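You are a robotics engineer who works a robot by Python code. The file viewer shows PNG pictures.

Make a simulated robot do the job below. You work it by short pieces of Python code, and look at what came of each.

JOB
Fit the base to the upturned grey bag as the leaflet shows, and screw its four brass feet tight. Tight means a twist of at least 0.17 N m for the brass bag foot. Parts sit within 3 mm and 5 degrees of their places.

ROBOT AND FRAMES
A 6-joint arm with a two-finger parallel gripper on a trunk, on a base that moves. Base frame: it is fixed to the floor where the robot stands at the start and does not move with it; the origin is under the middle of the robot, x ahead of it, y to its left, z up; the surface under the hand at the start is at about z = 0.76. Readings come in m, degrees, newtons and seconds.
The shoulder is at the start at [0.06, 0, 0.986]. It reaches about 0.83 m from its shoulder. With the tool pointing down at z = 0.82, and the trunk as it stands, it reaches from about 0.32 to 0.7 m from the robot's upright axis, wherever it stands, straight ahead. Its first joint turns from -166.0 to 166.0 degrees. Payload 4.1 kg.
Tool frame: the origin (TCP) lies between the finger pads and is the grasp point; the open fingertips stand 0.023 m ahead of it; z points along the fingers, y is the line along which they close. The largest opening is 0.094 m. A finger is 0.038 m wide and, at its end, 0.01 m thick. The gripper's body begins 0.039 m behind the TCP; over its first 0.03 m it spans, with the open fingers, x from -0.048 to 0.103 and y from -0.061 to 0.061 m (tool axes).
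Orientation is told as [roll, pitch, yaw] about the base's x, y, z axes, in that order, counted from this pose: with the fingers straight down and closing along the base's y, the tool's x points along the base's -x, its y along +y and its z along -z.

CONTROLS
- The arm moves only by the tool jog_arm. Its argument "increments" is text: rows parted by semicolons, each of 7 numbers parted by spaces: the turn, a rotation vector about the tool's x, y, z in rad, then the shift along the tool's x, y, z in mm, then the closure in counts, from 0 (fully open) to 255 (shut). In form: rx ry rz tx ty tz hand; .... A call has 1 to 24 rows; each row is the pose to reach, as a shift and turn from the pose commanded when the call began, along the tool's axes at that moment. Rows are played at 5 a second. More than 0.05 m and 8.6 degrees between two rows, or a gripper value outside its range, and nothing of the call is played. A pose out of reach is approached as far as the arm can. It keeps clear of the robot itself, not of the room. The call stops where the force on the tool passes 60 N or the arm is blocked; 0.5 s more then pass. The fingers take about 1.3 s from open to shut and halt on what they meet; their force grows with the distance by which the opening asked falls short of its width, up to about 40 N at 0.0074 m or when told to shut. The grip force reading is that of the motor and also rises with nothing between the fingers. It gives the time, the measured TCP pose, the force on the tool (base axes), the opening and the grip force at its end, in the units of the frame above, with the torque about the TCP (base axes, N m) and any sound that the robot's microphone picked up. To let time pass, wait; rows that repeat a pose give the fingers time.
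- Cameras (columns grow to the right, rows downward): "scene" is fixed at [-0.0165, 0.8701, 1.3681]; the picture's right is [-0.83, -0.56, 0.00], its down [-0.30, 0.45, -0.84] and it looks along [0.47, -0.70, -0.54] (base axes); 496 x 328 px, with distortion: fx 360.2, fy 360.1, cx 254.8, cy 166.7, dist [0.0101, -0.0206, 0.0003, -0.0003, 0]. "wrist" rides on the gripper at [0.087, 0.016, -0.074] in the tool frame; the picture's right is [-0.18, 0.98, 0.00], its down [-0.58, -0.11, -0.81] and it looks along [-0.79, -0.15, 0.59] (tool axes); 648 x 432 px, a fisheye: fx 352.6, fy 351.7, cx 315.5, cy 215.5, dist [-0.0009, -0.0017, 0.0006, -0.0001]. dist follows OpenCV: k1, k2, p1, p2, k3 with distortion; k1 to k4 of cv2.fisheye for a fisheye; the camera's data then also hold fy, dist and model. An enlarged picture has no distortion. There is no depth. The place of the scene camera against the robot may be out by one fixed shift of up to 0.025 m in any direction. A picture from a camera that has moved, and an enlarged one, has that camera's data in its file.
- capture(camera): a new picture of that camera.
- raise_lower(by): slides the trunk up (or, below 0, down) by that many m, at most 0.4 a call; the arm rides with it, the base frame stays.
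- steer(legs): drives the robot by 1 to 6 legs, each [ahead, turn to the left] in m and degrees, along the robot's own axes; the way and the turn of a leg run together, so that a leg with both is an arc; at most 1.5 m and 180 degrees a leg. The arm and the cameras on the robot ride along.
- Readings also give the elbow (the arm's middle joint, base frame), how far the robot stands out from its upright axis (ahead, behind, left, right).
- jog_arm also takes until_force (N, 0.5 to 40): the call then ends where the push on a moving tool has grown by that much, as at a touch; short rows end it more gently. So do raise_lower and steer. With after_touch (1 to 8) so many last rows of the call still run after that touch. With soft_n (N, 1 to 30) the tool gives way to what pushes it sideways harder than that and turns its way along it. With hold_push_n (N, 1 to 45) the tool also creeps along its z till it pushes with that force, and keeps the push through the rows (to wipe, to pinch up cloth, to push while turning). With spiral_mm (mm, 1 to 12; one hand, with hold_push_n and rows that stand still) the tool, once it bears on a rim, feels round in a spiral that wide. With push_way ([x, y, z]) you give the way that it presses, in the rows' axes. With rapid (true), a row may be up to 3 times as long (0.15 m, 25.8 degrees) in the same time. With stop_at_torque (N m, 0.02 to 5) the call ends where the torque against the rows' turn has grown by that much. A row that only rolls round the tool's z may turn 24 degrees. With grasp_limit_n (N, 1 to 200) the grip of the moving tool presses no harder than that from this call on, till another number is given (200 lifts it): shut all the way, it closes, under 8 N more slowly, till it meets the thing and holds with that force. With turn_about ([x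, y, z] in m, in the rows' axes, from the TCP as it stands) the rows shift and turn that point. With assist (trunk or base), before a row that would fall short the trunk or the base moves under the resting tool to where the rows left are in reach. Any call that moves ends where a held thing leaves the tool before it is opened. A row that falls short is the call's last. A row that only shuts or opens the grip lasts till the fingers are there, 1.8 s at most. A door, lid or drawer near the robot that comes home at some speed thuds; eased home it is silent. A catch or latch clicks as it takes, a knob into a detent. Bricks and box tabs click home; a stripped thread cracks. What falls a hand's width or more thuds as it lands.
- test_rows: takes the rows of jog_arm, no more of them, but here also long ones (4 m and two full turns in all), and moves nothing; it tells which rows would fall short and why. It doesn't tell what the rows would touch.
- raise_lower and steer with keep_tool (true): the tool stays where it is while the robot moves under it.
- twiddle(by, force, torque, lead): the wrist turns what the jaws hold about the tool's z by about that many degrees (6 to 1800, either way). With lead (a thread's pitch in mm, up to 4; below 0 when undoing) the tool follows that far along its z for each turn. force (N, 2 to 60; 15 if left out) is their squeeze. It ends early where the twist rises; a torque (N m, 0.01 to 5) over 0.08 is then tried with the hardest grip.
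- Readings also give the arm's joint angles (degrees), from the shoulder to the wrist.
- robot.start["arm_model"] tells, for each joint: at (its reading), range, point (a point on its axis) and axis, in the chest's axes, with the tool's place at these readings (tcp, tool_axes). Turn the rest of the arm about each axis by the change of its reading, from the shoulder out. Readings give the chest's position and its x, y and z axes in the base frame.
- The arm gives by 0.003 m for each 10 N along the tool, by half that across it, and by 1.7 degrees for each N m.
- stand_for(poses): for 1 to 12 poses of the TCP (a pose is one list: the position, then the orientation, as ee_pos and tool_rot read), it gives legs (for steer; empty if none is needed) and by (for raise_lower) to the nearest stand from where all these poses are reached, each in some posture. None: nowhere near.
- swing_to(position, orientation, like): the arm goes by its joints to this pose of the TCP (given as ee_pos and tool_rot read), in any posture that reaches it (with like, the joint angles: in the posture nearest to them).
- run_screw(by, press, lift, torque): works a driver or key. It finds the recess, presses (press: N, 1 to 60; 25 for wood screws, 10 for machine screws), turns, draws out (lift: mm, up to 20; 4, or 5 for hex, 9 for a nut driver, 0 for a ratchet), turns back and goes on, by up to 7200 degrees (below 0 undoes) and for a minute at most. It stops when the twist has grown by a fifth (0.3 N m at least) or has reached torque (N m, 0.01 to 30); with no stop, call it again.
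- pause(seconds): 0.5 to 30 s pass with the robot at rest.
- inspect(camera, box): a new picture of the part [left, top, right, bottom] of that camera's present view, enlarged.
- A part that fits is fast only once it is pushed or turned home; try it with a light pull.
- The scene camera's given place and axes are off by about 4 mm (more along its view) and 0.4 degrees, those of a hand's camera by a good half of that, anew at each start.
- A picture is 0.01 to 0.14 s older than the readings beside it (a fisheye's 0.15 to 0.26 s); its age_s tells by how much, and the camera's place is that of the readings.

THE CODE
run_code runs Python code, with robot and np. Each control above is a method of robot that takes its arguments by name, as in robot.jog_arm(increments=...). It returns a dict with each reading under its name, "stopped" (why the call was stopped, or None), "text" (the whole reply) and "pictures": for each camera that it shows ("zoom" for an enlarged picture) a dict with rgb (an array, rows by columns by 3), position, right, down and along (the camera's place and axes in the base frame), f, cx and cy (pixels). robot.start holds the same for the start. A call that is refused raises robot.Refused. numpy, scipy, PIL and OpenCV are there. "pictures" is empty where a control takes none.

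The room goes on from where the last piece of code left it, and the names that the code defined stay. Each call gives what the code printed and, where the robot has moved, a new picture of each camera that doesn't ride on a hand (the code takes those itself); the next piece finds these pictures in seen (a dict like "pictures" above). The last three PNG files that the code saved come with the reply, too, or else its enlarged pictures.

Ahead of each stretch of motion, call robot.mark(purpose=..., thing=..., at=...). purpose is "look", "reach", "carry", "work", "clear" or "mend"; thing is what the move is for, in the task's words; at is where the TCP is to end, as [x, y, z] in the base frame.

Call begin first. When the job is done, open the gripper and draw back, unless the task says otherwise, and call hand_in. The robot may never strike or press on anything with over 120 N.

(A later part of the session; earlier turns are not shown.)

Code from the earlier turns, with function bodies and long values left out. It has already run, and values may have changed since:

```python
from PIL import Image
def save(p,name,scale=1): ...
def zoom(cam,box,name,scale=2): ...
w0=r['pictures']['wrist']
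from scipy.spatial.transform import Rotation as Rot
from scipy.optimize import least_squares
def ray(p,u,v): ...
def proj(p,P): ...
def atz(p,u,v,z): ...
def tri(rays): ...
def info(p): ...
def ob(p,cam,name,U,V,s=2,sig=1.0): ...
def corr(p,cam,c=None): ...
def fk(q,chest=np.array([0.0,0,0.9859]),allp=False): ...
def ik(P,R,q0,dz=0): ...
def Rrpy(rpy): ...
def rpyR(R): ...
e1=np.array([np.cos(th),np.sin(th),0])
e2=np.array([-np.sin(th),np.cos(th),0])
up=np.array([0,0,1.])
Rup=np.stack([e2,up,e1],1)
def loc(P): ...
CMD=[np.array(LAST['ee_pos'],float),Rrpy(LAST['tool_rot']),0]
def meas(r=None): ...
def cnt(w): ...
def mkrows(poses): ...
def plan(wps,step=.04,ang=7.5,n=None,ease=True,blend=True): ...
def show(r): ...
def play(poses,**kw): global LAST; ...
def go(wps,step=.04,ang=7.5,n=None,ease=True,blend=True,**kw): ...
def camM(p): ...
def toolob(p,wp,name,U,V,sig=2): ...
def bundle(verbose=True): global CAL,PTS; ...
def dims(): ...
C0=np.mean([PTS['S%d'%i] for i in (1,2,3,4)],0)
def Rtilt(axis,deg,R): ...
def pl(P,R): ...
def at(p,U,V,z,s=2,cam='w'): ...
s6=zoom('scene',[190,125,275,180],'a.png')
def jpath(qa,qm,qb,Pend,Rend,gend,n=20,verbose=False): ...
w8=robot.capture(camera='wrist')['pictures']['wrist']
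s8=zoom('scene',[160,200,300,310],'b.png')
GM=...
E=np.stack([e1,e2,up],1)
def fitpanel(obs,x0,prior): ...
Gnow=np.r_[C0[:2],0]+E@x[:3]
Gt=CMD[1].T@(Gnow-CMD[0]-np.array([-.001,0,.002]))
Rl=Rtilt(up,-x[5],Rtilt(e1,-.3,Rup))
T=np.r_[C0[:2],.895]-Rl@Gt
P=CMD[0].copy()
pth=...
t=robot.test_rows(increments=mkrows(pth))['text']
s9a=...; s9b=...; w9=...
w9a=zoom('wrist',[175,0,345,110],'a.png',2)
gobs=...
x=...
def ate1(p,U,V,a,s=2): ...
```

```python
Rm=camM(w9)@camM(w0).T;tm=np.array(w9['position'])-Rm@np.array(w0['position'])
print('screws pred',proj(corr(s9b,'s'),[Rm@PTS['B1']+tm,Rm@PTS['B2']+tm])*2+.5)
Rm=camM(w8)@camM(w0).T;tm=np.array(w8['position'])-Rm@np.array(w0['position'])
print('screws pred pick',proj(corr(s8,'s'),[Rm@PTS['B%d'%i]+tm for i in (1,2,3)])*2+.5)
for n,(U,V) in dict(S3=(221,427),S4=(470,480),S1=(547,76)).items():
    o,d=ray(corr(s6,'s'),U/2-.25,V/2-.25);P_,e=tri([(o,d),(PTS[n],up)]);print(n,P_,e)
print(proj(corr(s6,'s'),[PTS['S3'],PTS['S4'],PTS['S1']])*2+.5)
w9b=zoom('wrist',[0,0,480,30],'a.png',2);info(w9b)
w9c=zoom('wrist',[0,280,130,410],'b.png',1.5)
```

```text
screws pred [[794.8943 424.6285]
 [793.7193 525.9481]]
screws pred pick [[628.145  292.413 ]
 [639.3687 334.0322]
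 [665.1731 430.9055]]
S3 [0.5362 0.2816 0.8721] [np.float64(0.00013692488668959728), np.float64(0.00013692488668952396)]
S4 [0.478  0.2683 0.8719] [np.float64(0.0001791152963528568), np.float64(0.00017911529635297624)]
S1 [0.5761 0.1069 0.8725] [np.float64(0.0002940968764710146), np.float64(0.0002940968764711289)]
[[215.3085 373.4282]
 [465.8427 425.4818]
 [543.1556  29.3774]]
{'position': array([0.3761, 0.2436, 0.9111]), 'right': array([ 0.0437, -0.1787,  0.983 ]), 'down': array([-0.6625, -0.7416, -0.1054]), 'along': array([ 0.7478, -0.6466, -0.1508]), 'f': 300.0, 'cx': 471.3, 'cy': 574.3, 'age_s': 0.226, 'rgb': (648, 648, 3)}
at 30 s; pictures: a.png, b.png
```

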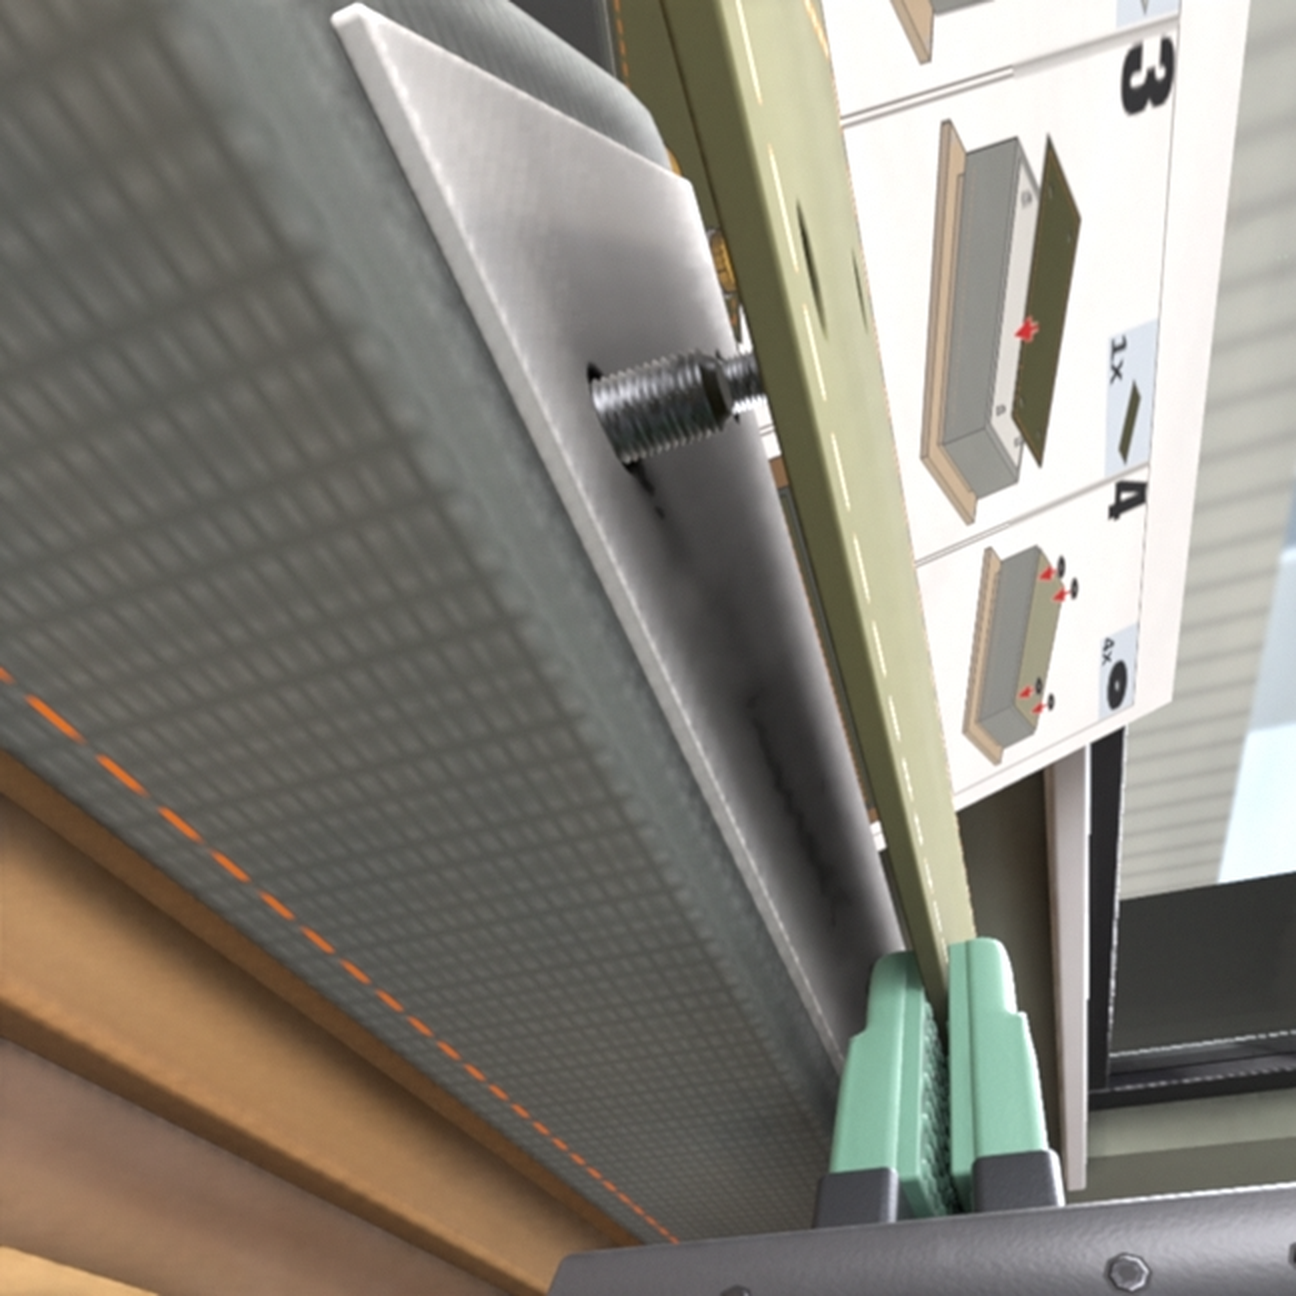

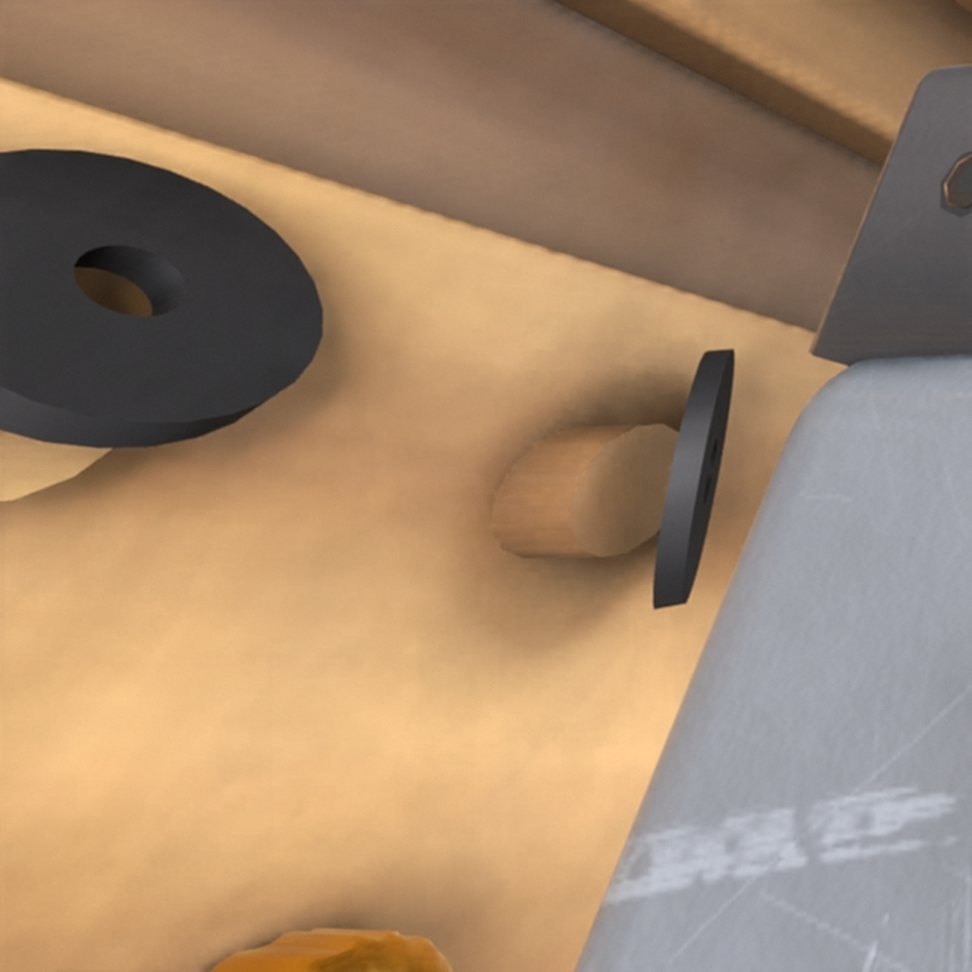

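```python
print('stud top',ate1(w9b,716,388,-.0298),'base',ate1(w9b,611,417,-.0298),'S3',ate1(w9b,727,385,.0298))
print('holes',ate1(w9b,813,267,-.0305),ate1(w9b,860,290,.029))
print('white corners',ate1(w9b,358,5,-.0461),ate1(w9b,692,183,.0451))
for z in (.896,.897):
    x=fitpanel(gobs,np.array([0,0,z,0,.3,0]),np.array([.01,.01,.00005,.3,1,3]))
w9d=zoom('wrist',[0,190,10,400],'a.png',2)
```

```text
stud top [-0.0298  0.086   0.8835] base [-0.0298  0.0863  0.8712] S3 [0.0298 0.0857 0.8712]
holes [-0.0305  0.091   0.8964] [0.029  0.0904 0.896 ]
white corners [-0.0461  0.1056  0.8712] [0.0451 0.105  0.8716]
pose [-0.001   0.0037  0.896  -0.1174  0.358  -0.0612] sd [0.0001 0.0002 0.     0.052  0.1373 0.0485] rms 0.5937814447227747
pose [-0.0018  0.0054  0.897  -0.0493  0.3658 -0.0144] sd [0.0001 0.0002 0.     0.0518 0.1369 0.0483] rms 0.7773832437948752
at 30 s; pictures: a.png
```

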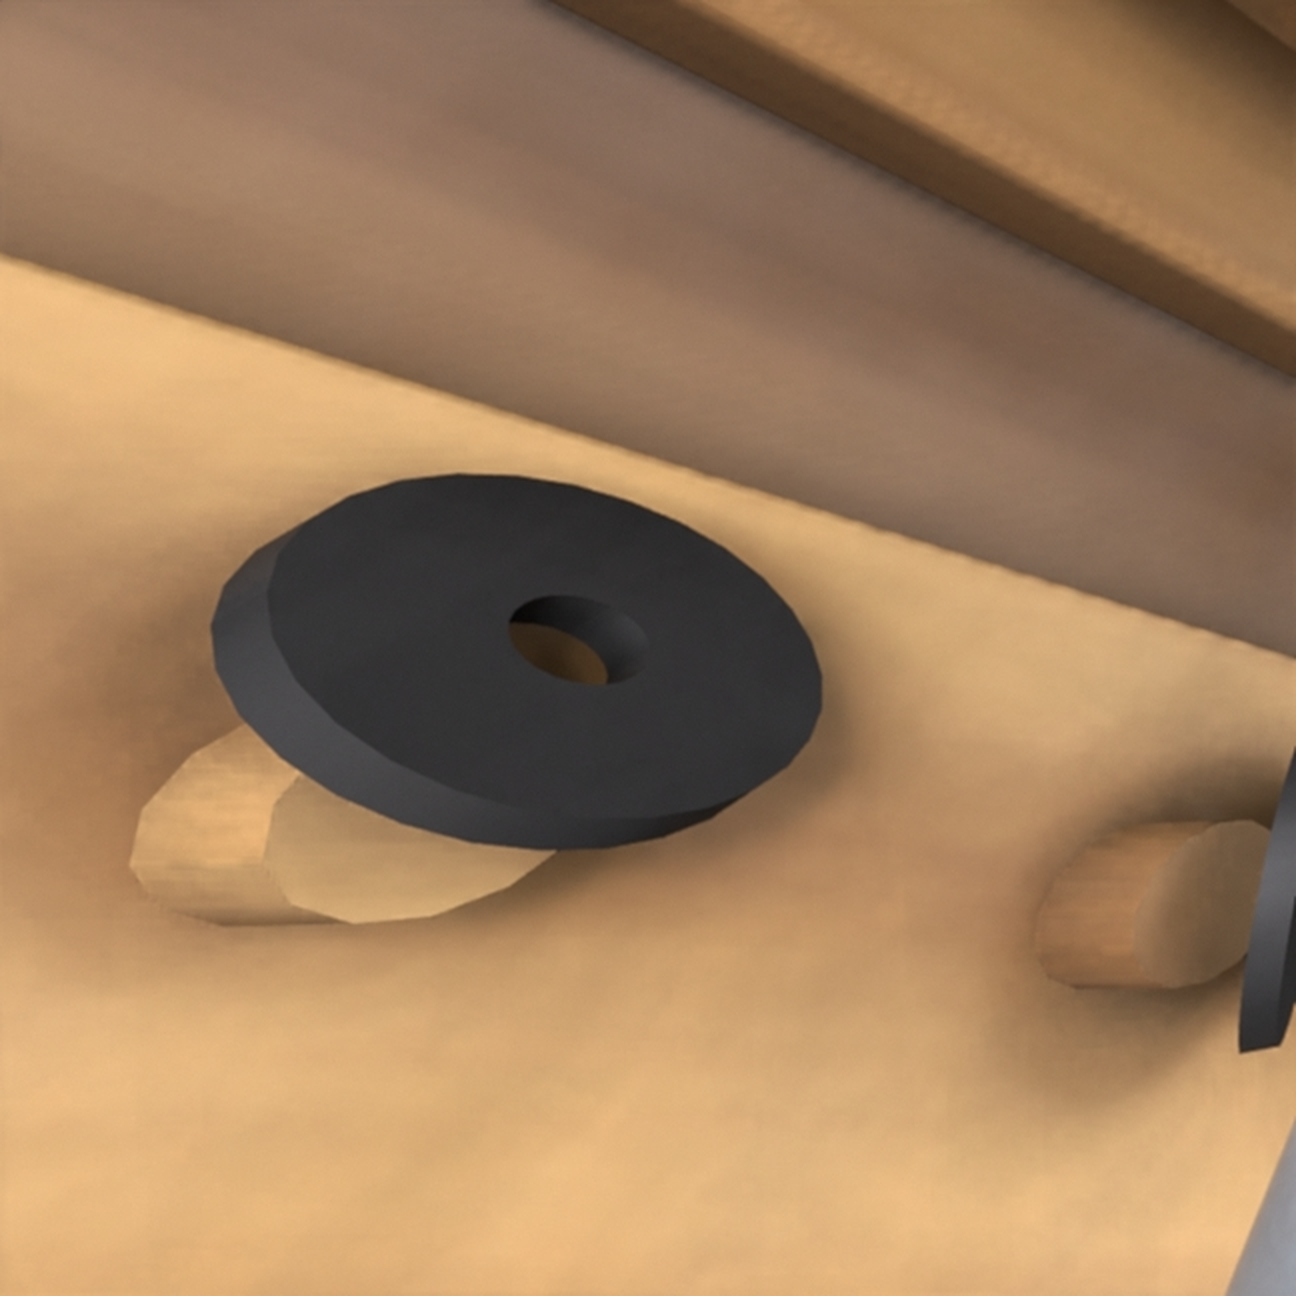

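```python
tip=CMD[0]+CMD[1][:,2]*.023
Rl2=Rtilt(e2,2.0,CMD[1])
tip2=tip-e2*.0048+e1*.0015-up*.004
r=go([(tip2-Rl2[:,2]*.023,Rl2,255)],n=4)
w10=zoom('wrist',[120,0,520,10],'a.png',2)
s9a=zoom('scene',[190,140,250,180],'b.png')
s9b=zoom('scene',[220,112,280,152],'c.png')
```

```text
t 30.6 stop None pos [0.4701, 0.1707, 0.8904] rot [88.2, 0.1, -77.5] F [1.4, 0.6, -1.1] T [0.06, -0.06, 0.0] w 0.0032 gf 40.1 q [-29.0, 32.0, 0.0, 141.4, 16.7, -81.9, 88.1]
  | joints allow a turn about the tool's z of: [80.0, -260.0]
  meas-cmd mm [ 0.1 -0.   0.4] deg [ 0.45 -0.11 -0.02]
at 31 s; pictures: scene, a.png, b.png, c.png
```

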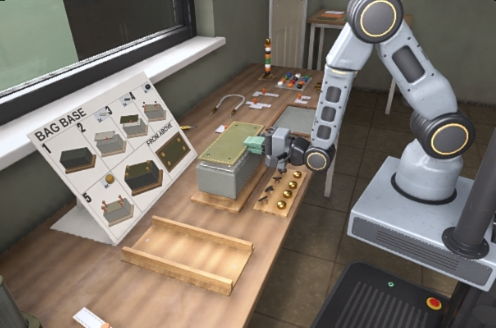

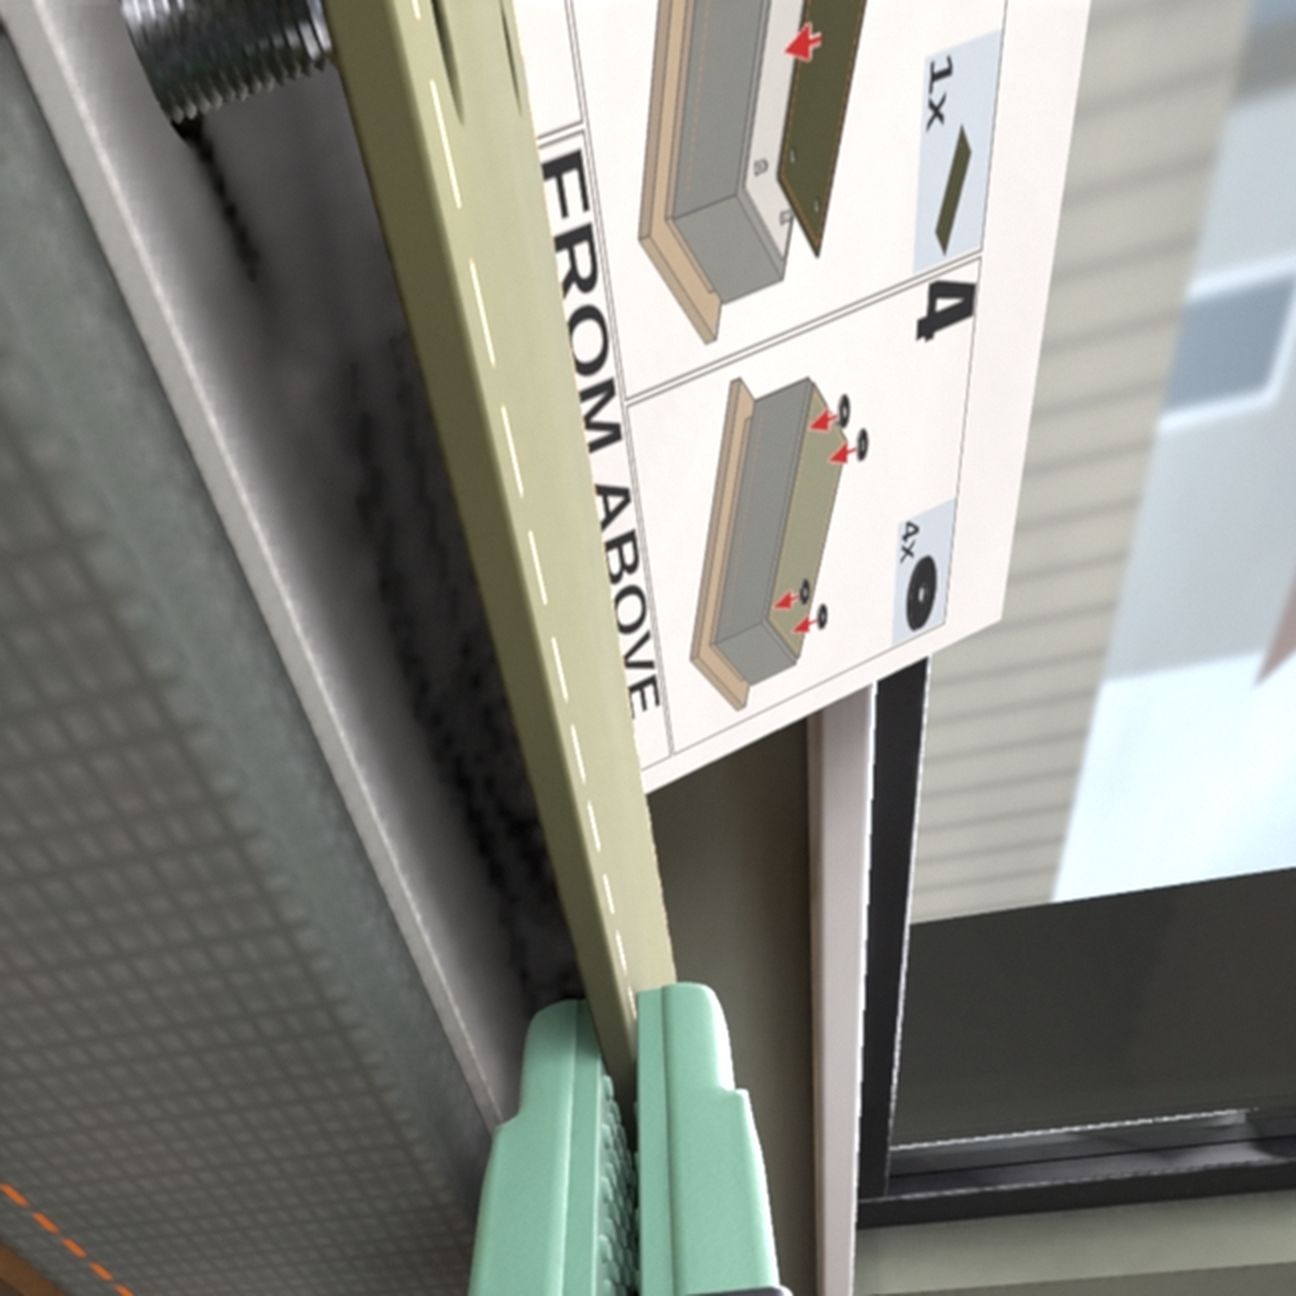

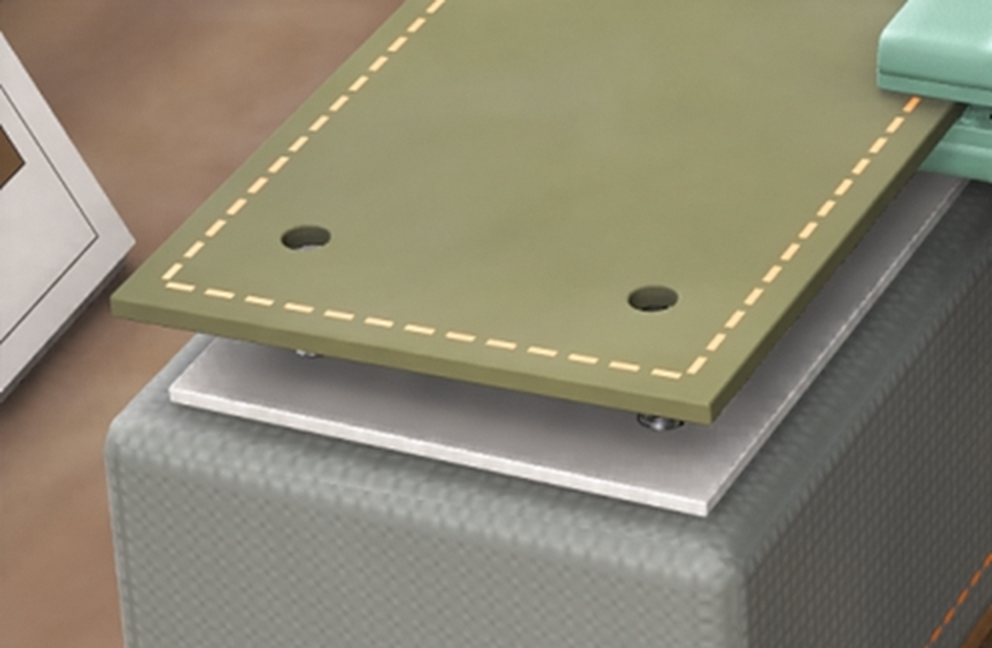

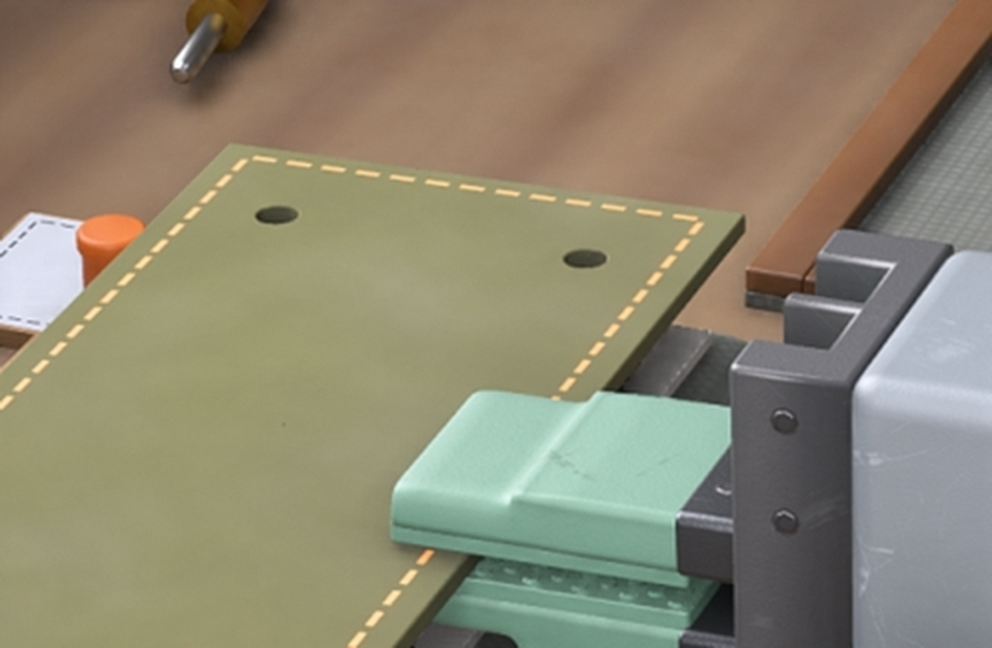

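```python
gobs=[(s9a,'s','H3',306,238,2),(s9a,'s','H4',653,298.5,2),(s9a,'s','C3',110,299,2),(s9a,'s','C4',710,406,2),(s9b,'s','H1',276.5,215,2),(s9b,'s','H2',585,258.5,2),(s9b,'s','C1',231,143,2),(s9b,'s','C2',746,214,2)]
for z in (.890,.891,.892):
    x=fitpanel(gobs,np.array([0,0,z,0,1.8,0]),np.array([.01,.01,.00005,.3,1,3]))
w10=zoom('wrist',[0,0,480,30],'a.png',2)
Image.fromarray(w10['rgb'][60:260,260:460]).resize((1000,1000),Image.BICUBIC).save('a.png')
```

```text
pose [ 0.0023 -0.0046  0.89   -0.1976  1.8379 -0.1439] sd [0.0001 0.0002 0.     0.0524 0.1381 0.0491] rms 0.4579573018200374
pose [ 0.0015 -0.003   0.891  -0.1309  1.8458 -0.0972] sd [0.0001 0.0002 0.     0.0523 0.1377 0.049 ] rms 0.39514402968994833
pose [ 0.0007 -0.0014  0.892  -0.0643  1.8536 -0.0504] sd [0.0001 0.0002 0.     0.0521 0.1373 0.0489] rms 0.4759664335514768
at 31 s; pictures: a.png
```

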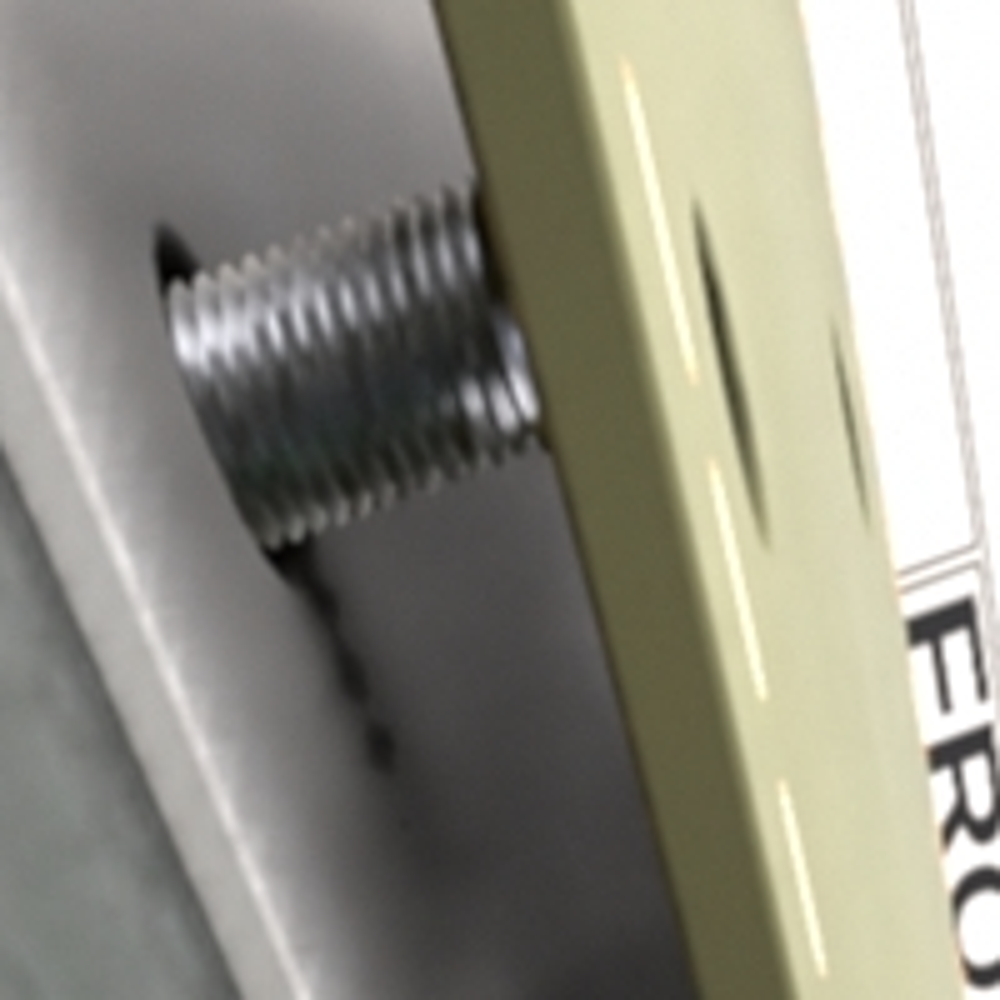

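```python
f=lambda U,V,a: ate1(w10,U+260*5,V+60*5,a,5)
print('stud',f(172,283,-.0298),f(270,545,-.0298),f(470,185,-.0298),f(535,445,-.0298))
print('hole',f(695,195,-.0285),f(770,545,-.0285),f(834,322,.031),f(868,532,.031))
```

```text
stud [-0.0298  0.0907  0.8719] [-0.0298  0.0847  0.8719] [-0.0298  0.0904  0.8839] [-0.0298  0.0849  0.8837]
hole [-0.0285  0.0888  0.8917] [-0.0285  0.081   0.8918] [0.031  0.0882 0.8898] [0.031  0.0806 0.8897]
at 31 s; pictures: none, as the robot has not moved
```

```python
r=go([(CMD[0]+e2*.0024-e1*.0011-up*.001,None,255)],n=2)
w10=zoom('wrist',[0,0,480,30],'a.png',2)
Image.fromarray(w10['rgb'][60:260,260:460]).resize((1000,1000),Image.BICUBIC).save('a.png')
s9a=zoom('scene',[190,140,250,180],'b.png')
s9b=zoom('scene',[220,112,280,152],'c.png')
```

```text
t 31.5 stop None pos [0.4669, 0.172, 0.89] rot [88.1, -0.1, -77.5] F [-0.3, 0.2, -0.3] T [-0.02, 0.09, 0.0] w 0.0032 gf 40.2 q [-29.8, 32.2, 0.0, 141.4, 17.5, -82.0, 88.0]
  | joints allow a turn about the tool's z of: [80.0, -260.0]
  meas-cmd mm [-1.5 -0.8  1. ] deg [ 0.23 -0.05 -0.02]
at 31 s; pictures: scene, a.png, b.png, c.png
```

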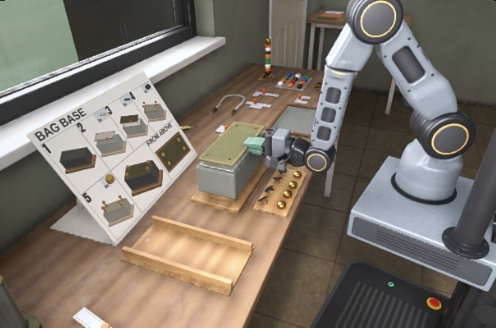

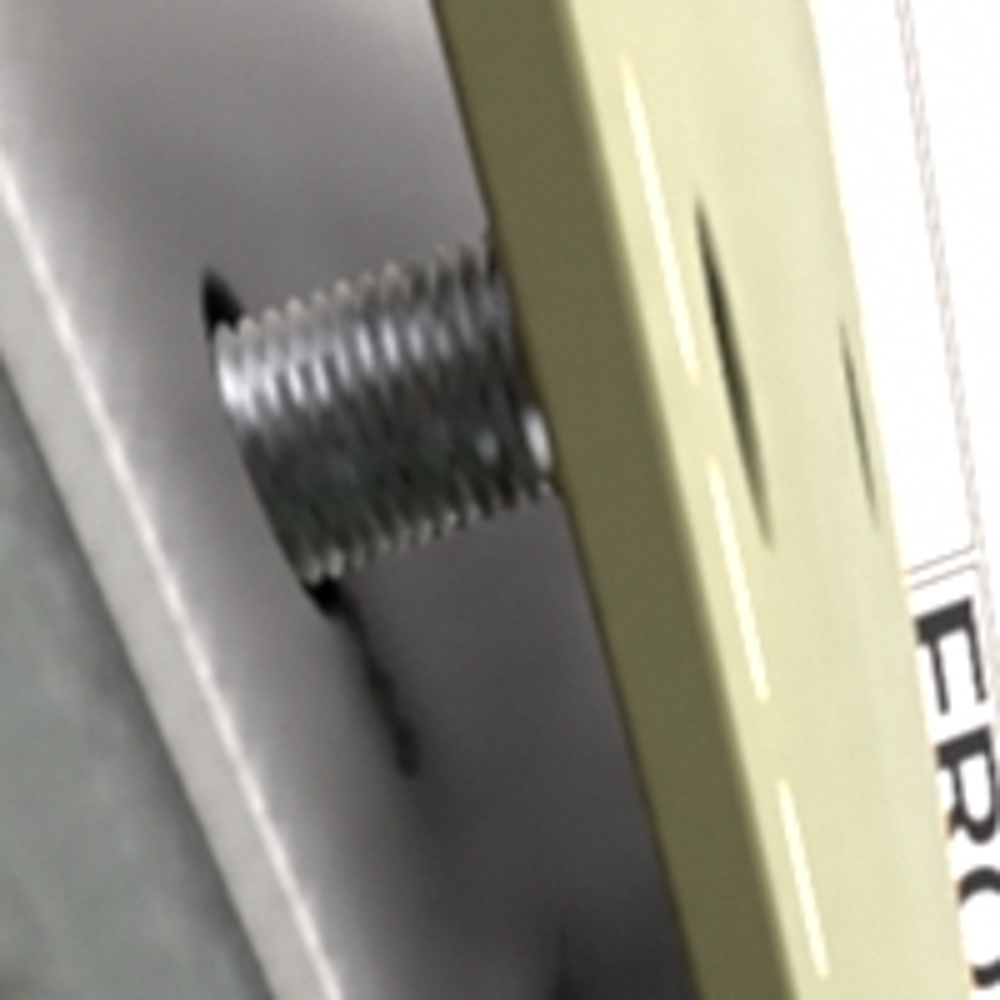

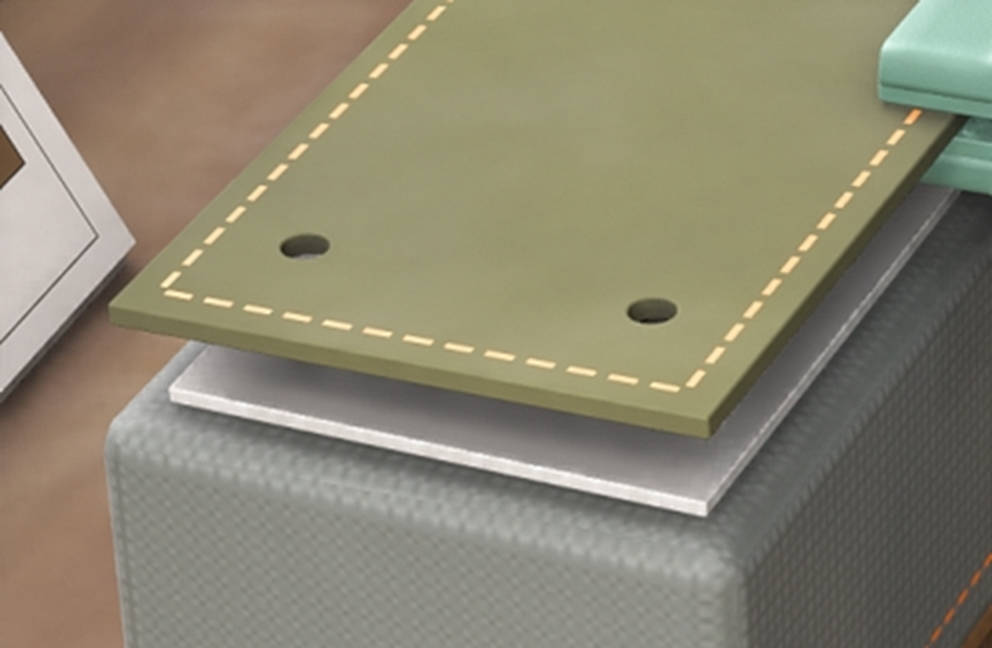

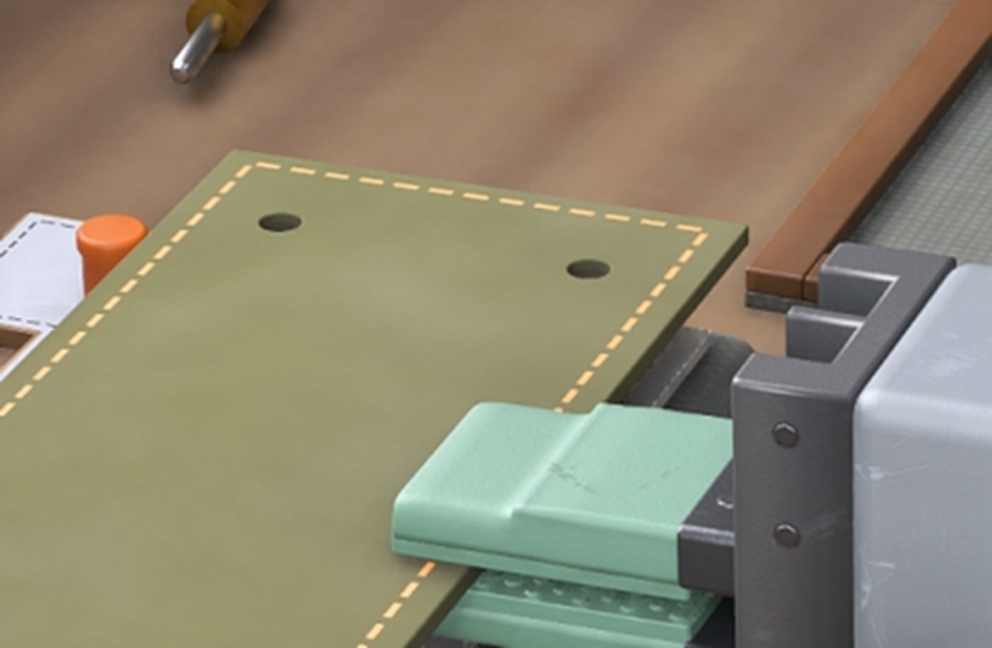

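```python
f=lambda U,V,a: ate1(w10,U+260*5,V+60*5,a,5)
print('stud',f(218,328,-.0298),f(310,583,-.0298),f(480,240,-.0298),f(550,490,-.0298))
print('hole',f(697,195,-.029),f(772,545,-.029),f(843,322,.031),f(877,532,.031))
gobs=[(s9a,'s','H3',305,247,2),(s9a,'s','H4',652,310.5,2),(s9a,'s','C3',108,306,2),(s9a,'s','C4',709,419,2),(s9b,'s','H1',280,222,2),(s9b,'s','H2',588.5,269,2),(s9b,'s','C1',234,149,2),(s9b,'s','C2',749,226,2)]
for z in (.889,.890,.891):
    x=fitpanel(gobs,np.array([0,0,z,0,1.8,0]),np.array([.01,.01,.00005,.3,1,3]))
```

```text
stud [-0.0298  0.0922  0.871 ] [-0.0298  0.0862  0.871 ] [-0.0298  0.092   0.8819] [-0.0298  0.0865  0.8819]
hole [-0.029   0.0914  0.89  ] [-0.029   0.0836  0.8902] [0.031  0.0907 0.8884] [0.031  0.0831 0.8883]
pose [ 0.0015 -0.0033  0.889  -0.2225  1.3979 -0.3768] sd [0.0001 0.0002 0.     0.0525 0.1384 0.0492] rms 0.5150505684294541
pose [ 0.0007 -0.0017  0.89   -0.1553  1.4058 -0.3299] sd [0.0001 0.0002 0.     0.0524 0.1381 0.049 ] rms 0.4092732498386759
pose [-0.     -0.0001  0.891  -0.0881  1.4135 -0.2829] sd [0.0001 0.0002 0.     0.0522 0.1377 0.0489] rms 0.4396836181702103
at 31 s; pictures: none, as the robot has not moved
```

```python
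P=CMD[0]+e2*.0018-e1*.0005;R=Rtilt(up,.15,CMD[1])
r=play([(P-up*d,R,255) for d in (0,.0005,.0015,.003,.004)],until_force=6)
w10=zoom('wrist',[0,0,480,30],'a.png',2)
s9a=zoom('scene',[190,140,250,180],'b.png')
s9b=zoom('scene',[220,112,280,152],'c.png')
```

```text
t 32.7 stop None pos [0.4675, 0.1731, 0.8863] rot [88.0, -0.2, -77.2] F [0.0, -1.2, -0.7] T [0.01, 0.01, -0.1] w 0.0032 gf 40.1 q [-29.8, 33.0, 0.0, 141.1, 17.1, -82.4, 88.2]
  | joints allow a turn about the tool's z of: [80.0, -260.0]
  meas-cmd mm [-0.  -1.3  1.3] deg [0.11 0.03 0.13]
at 33 s; pictures: scene, a.png, b.png, c.png
```

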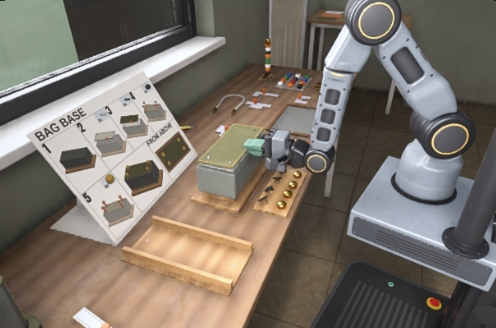

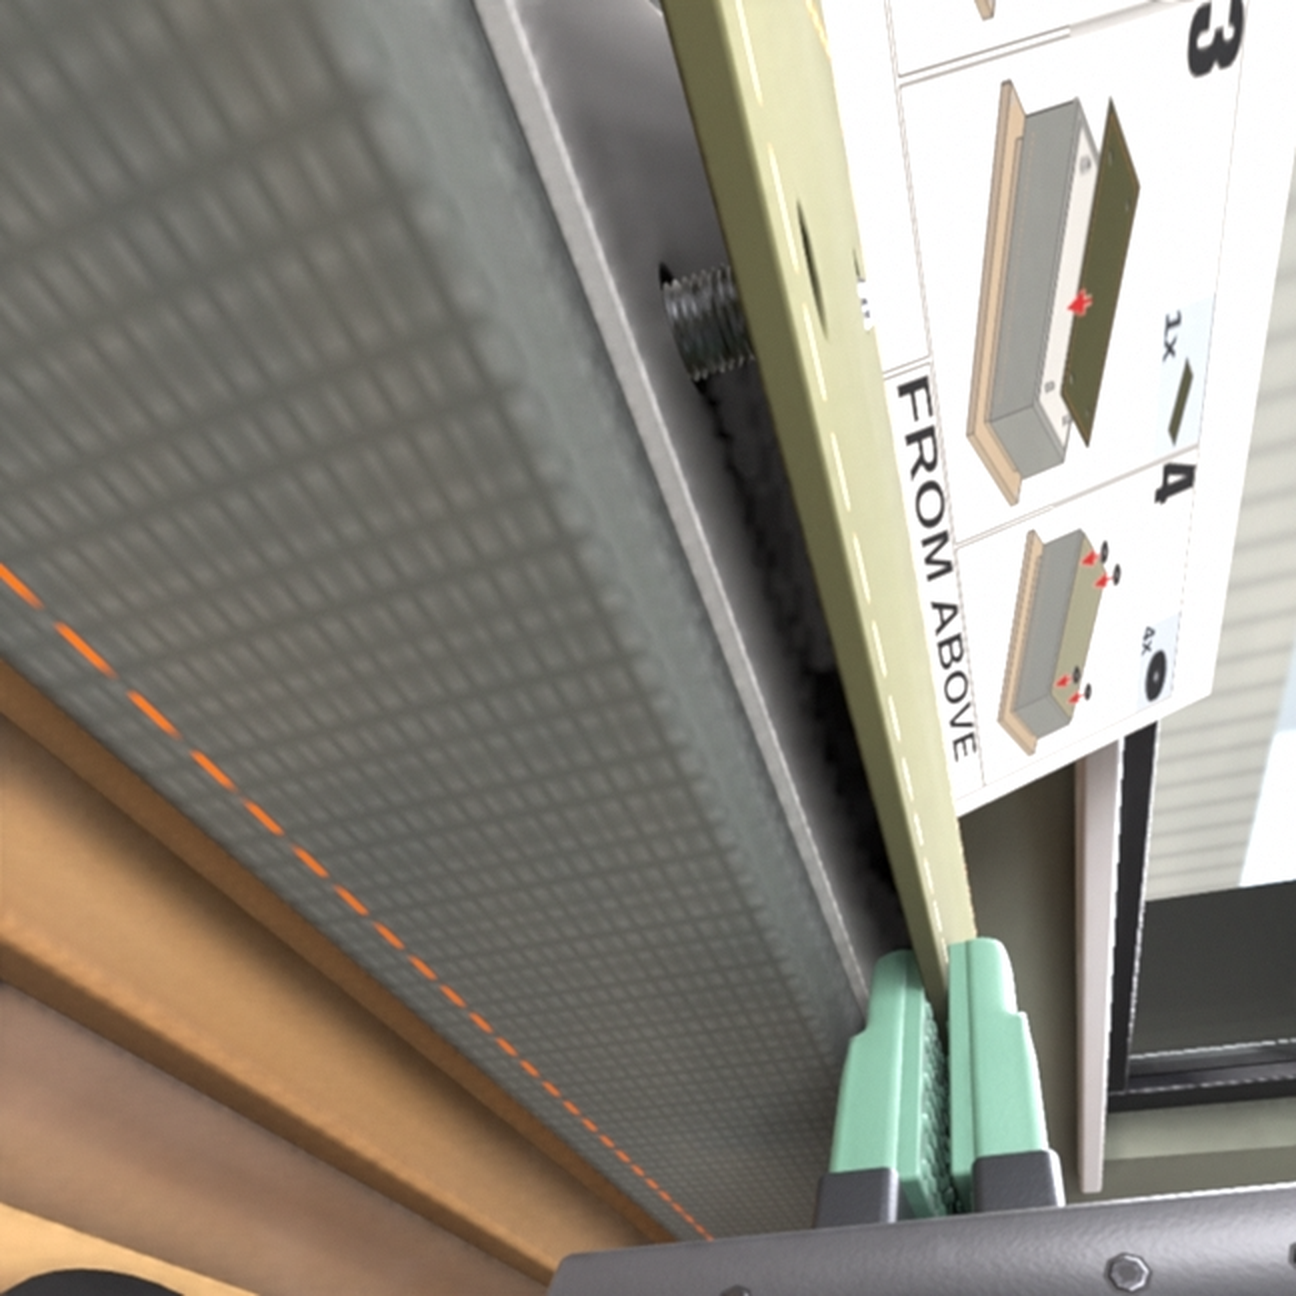

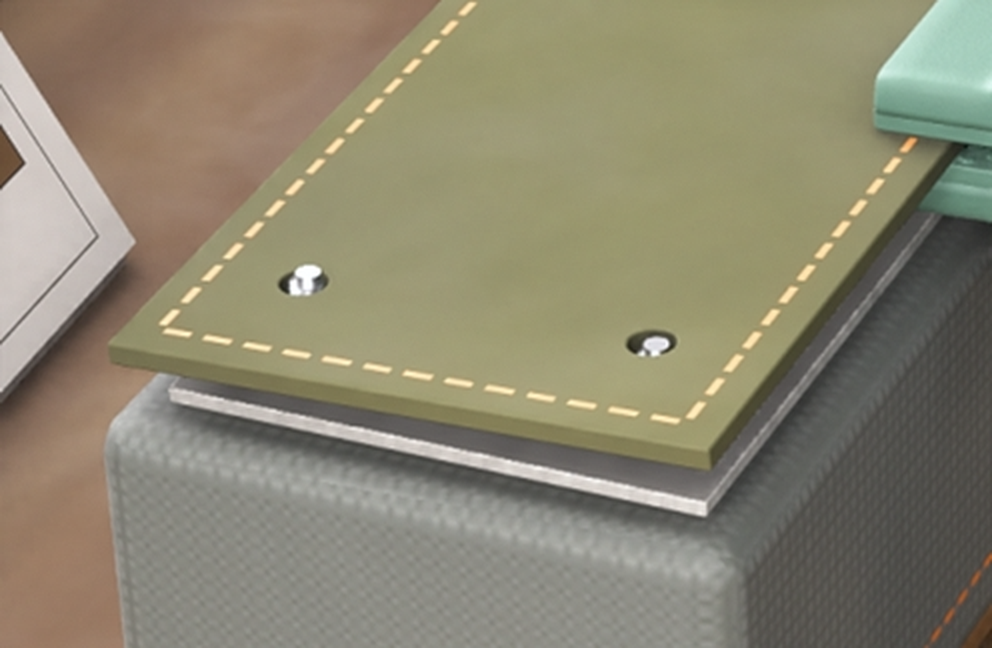

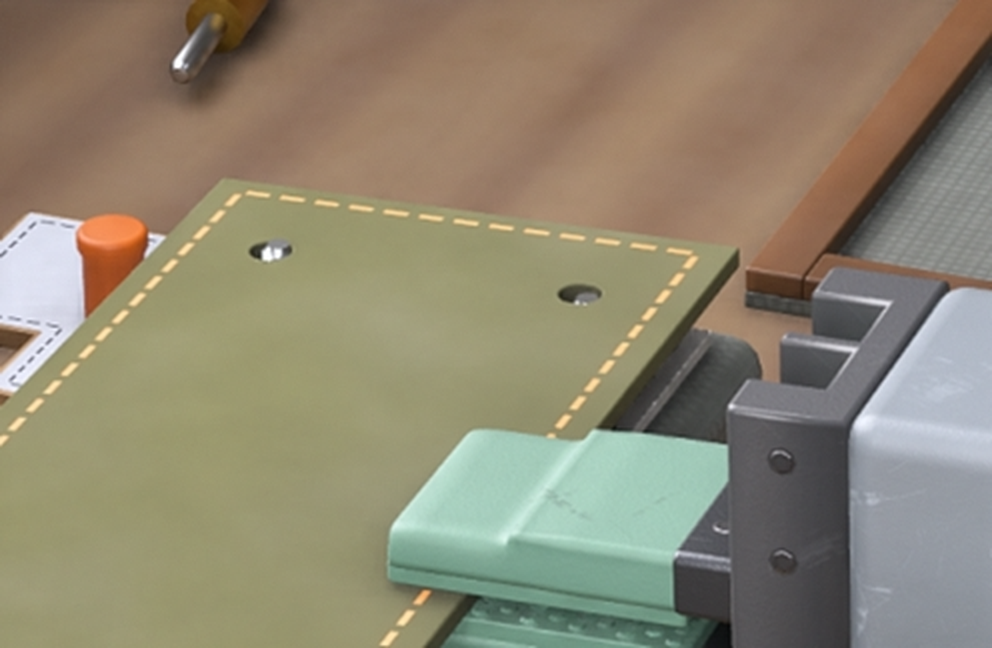

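```python
P=CMD[0].copy();R=CMD[1];g=cnt(.008);zt=R[:,2]
robot.mark(purpose='clear',thing='green base panel',at=list(map(float,P-zt*.024+up*.003)))
r=play([(P+up*.0007,R,g),(P+up*.0018,R,g),(P+up*.0022-zt*.0005,R,g),(P+up*.0023-zt*.0015,R,g)]+[(P+up*.0023-zt*d,R,g) for d in (.004,.008,.012,.017,.022,.024)],until_force=15)
s9a=zoom('scene',[185,115,285,180],'b.png')
w10=zoom('wrist',[0,0,480,30],'a.png',1.5)
```

```text
t 35.6 stop None pos [0.4434, 0.1693, 0.8883] rot [88.0, -0.3, -77.2] F [-0.3, 0.6, -0.2] T [0.0, 0.0, -0.02] w 0.0079 gf 0.1 q [-31.6, 31.4, 0.0, 145.5, 18.9, -85.1, 88.8]
  | joints allow a turn about the tool's z of: [80.0, -260.0]
  meas-cmd mm [-0.7  0.1  0.1] deg [0.01 0.   0.13]
at 36 s; pictures: scene, b.png, a.png
```

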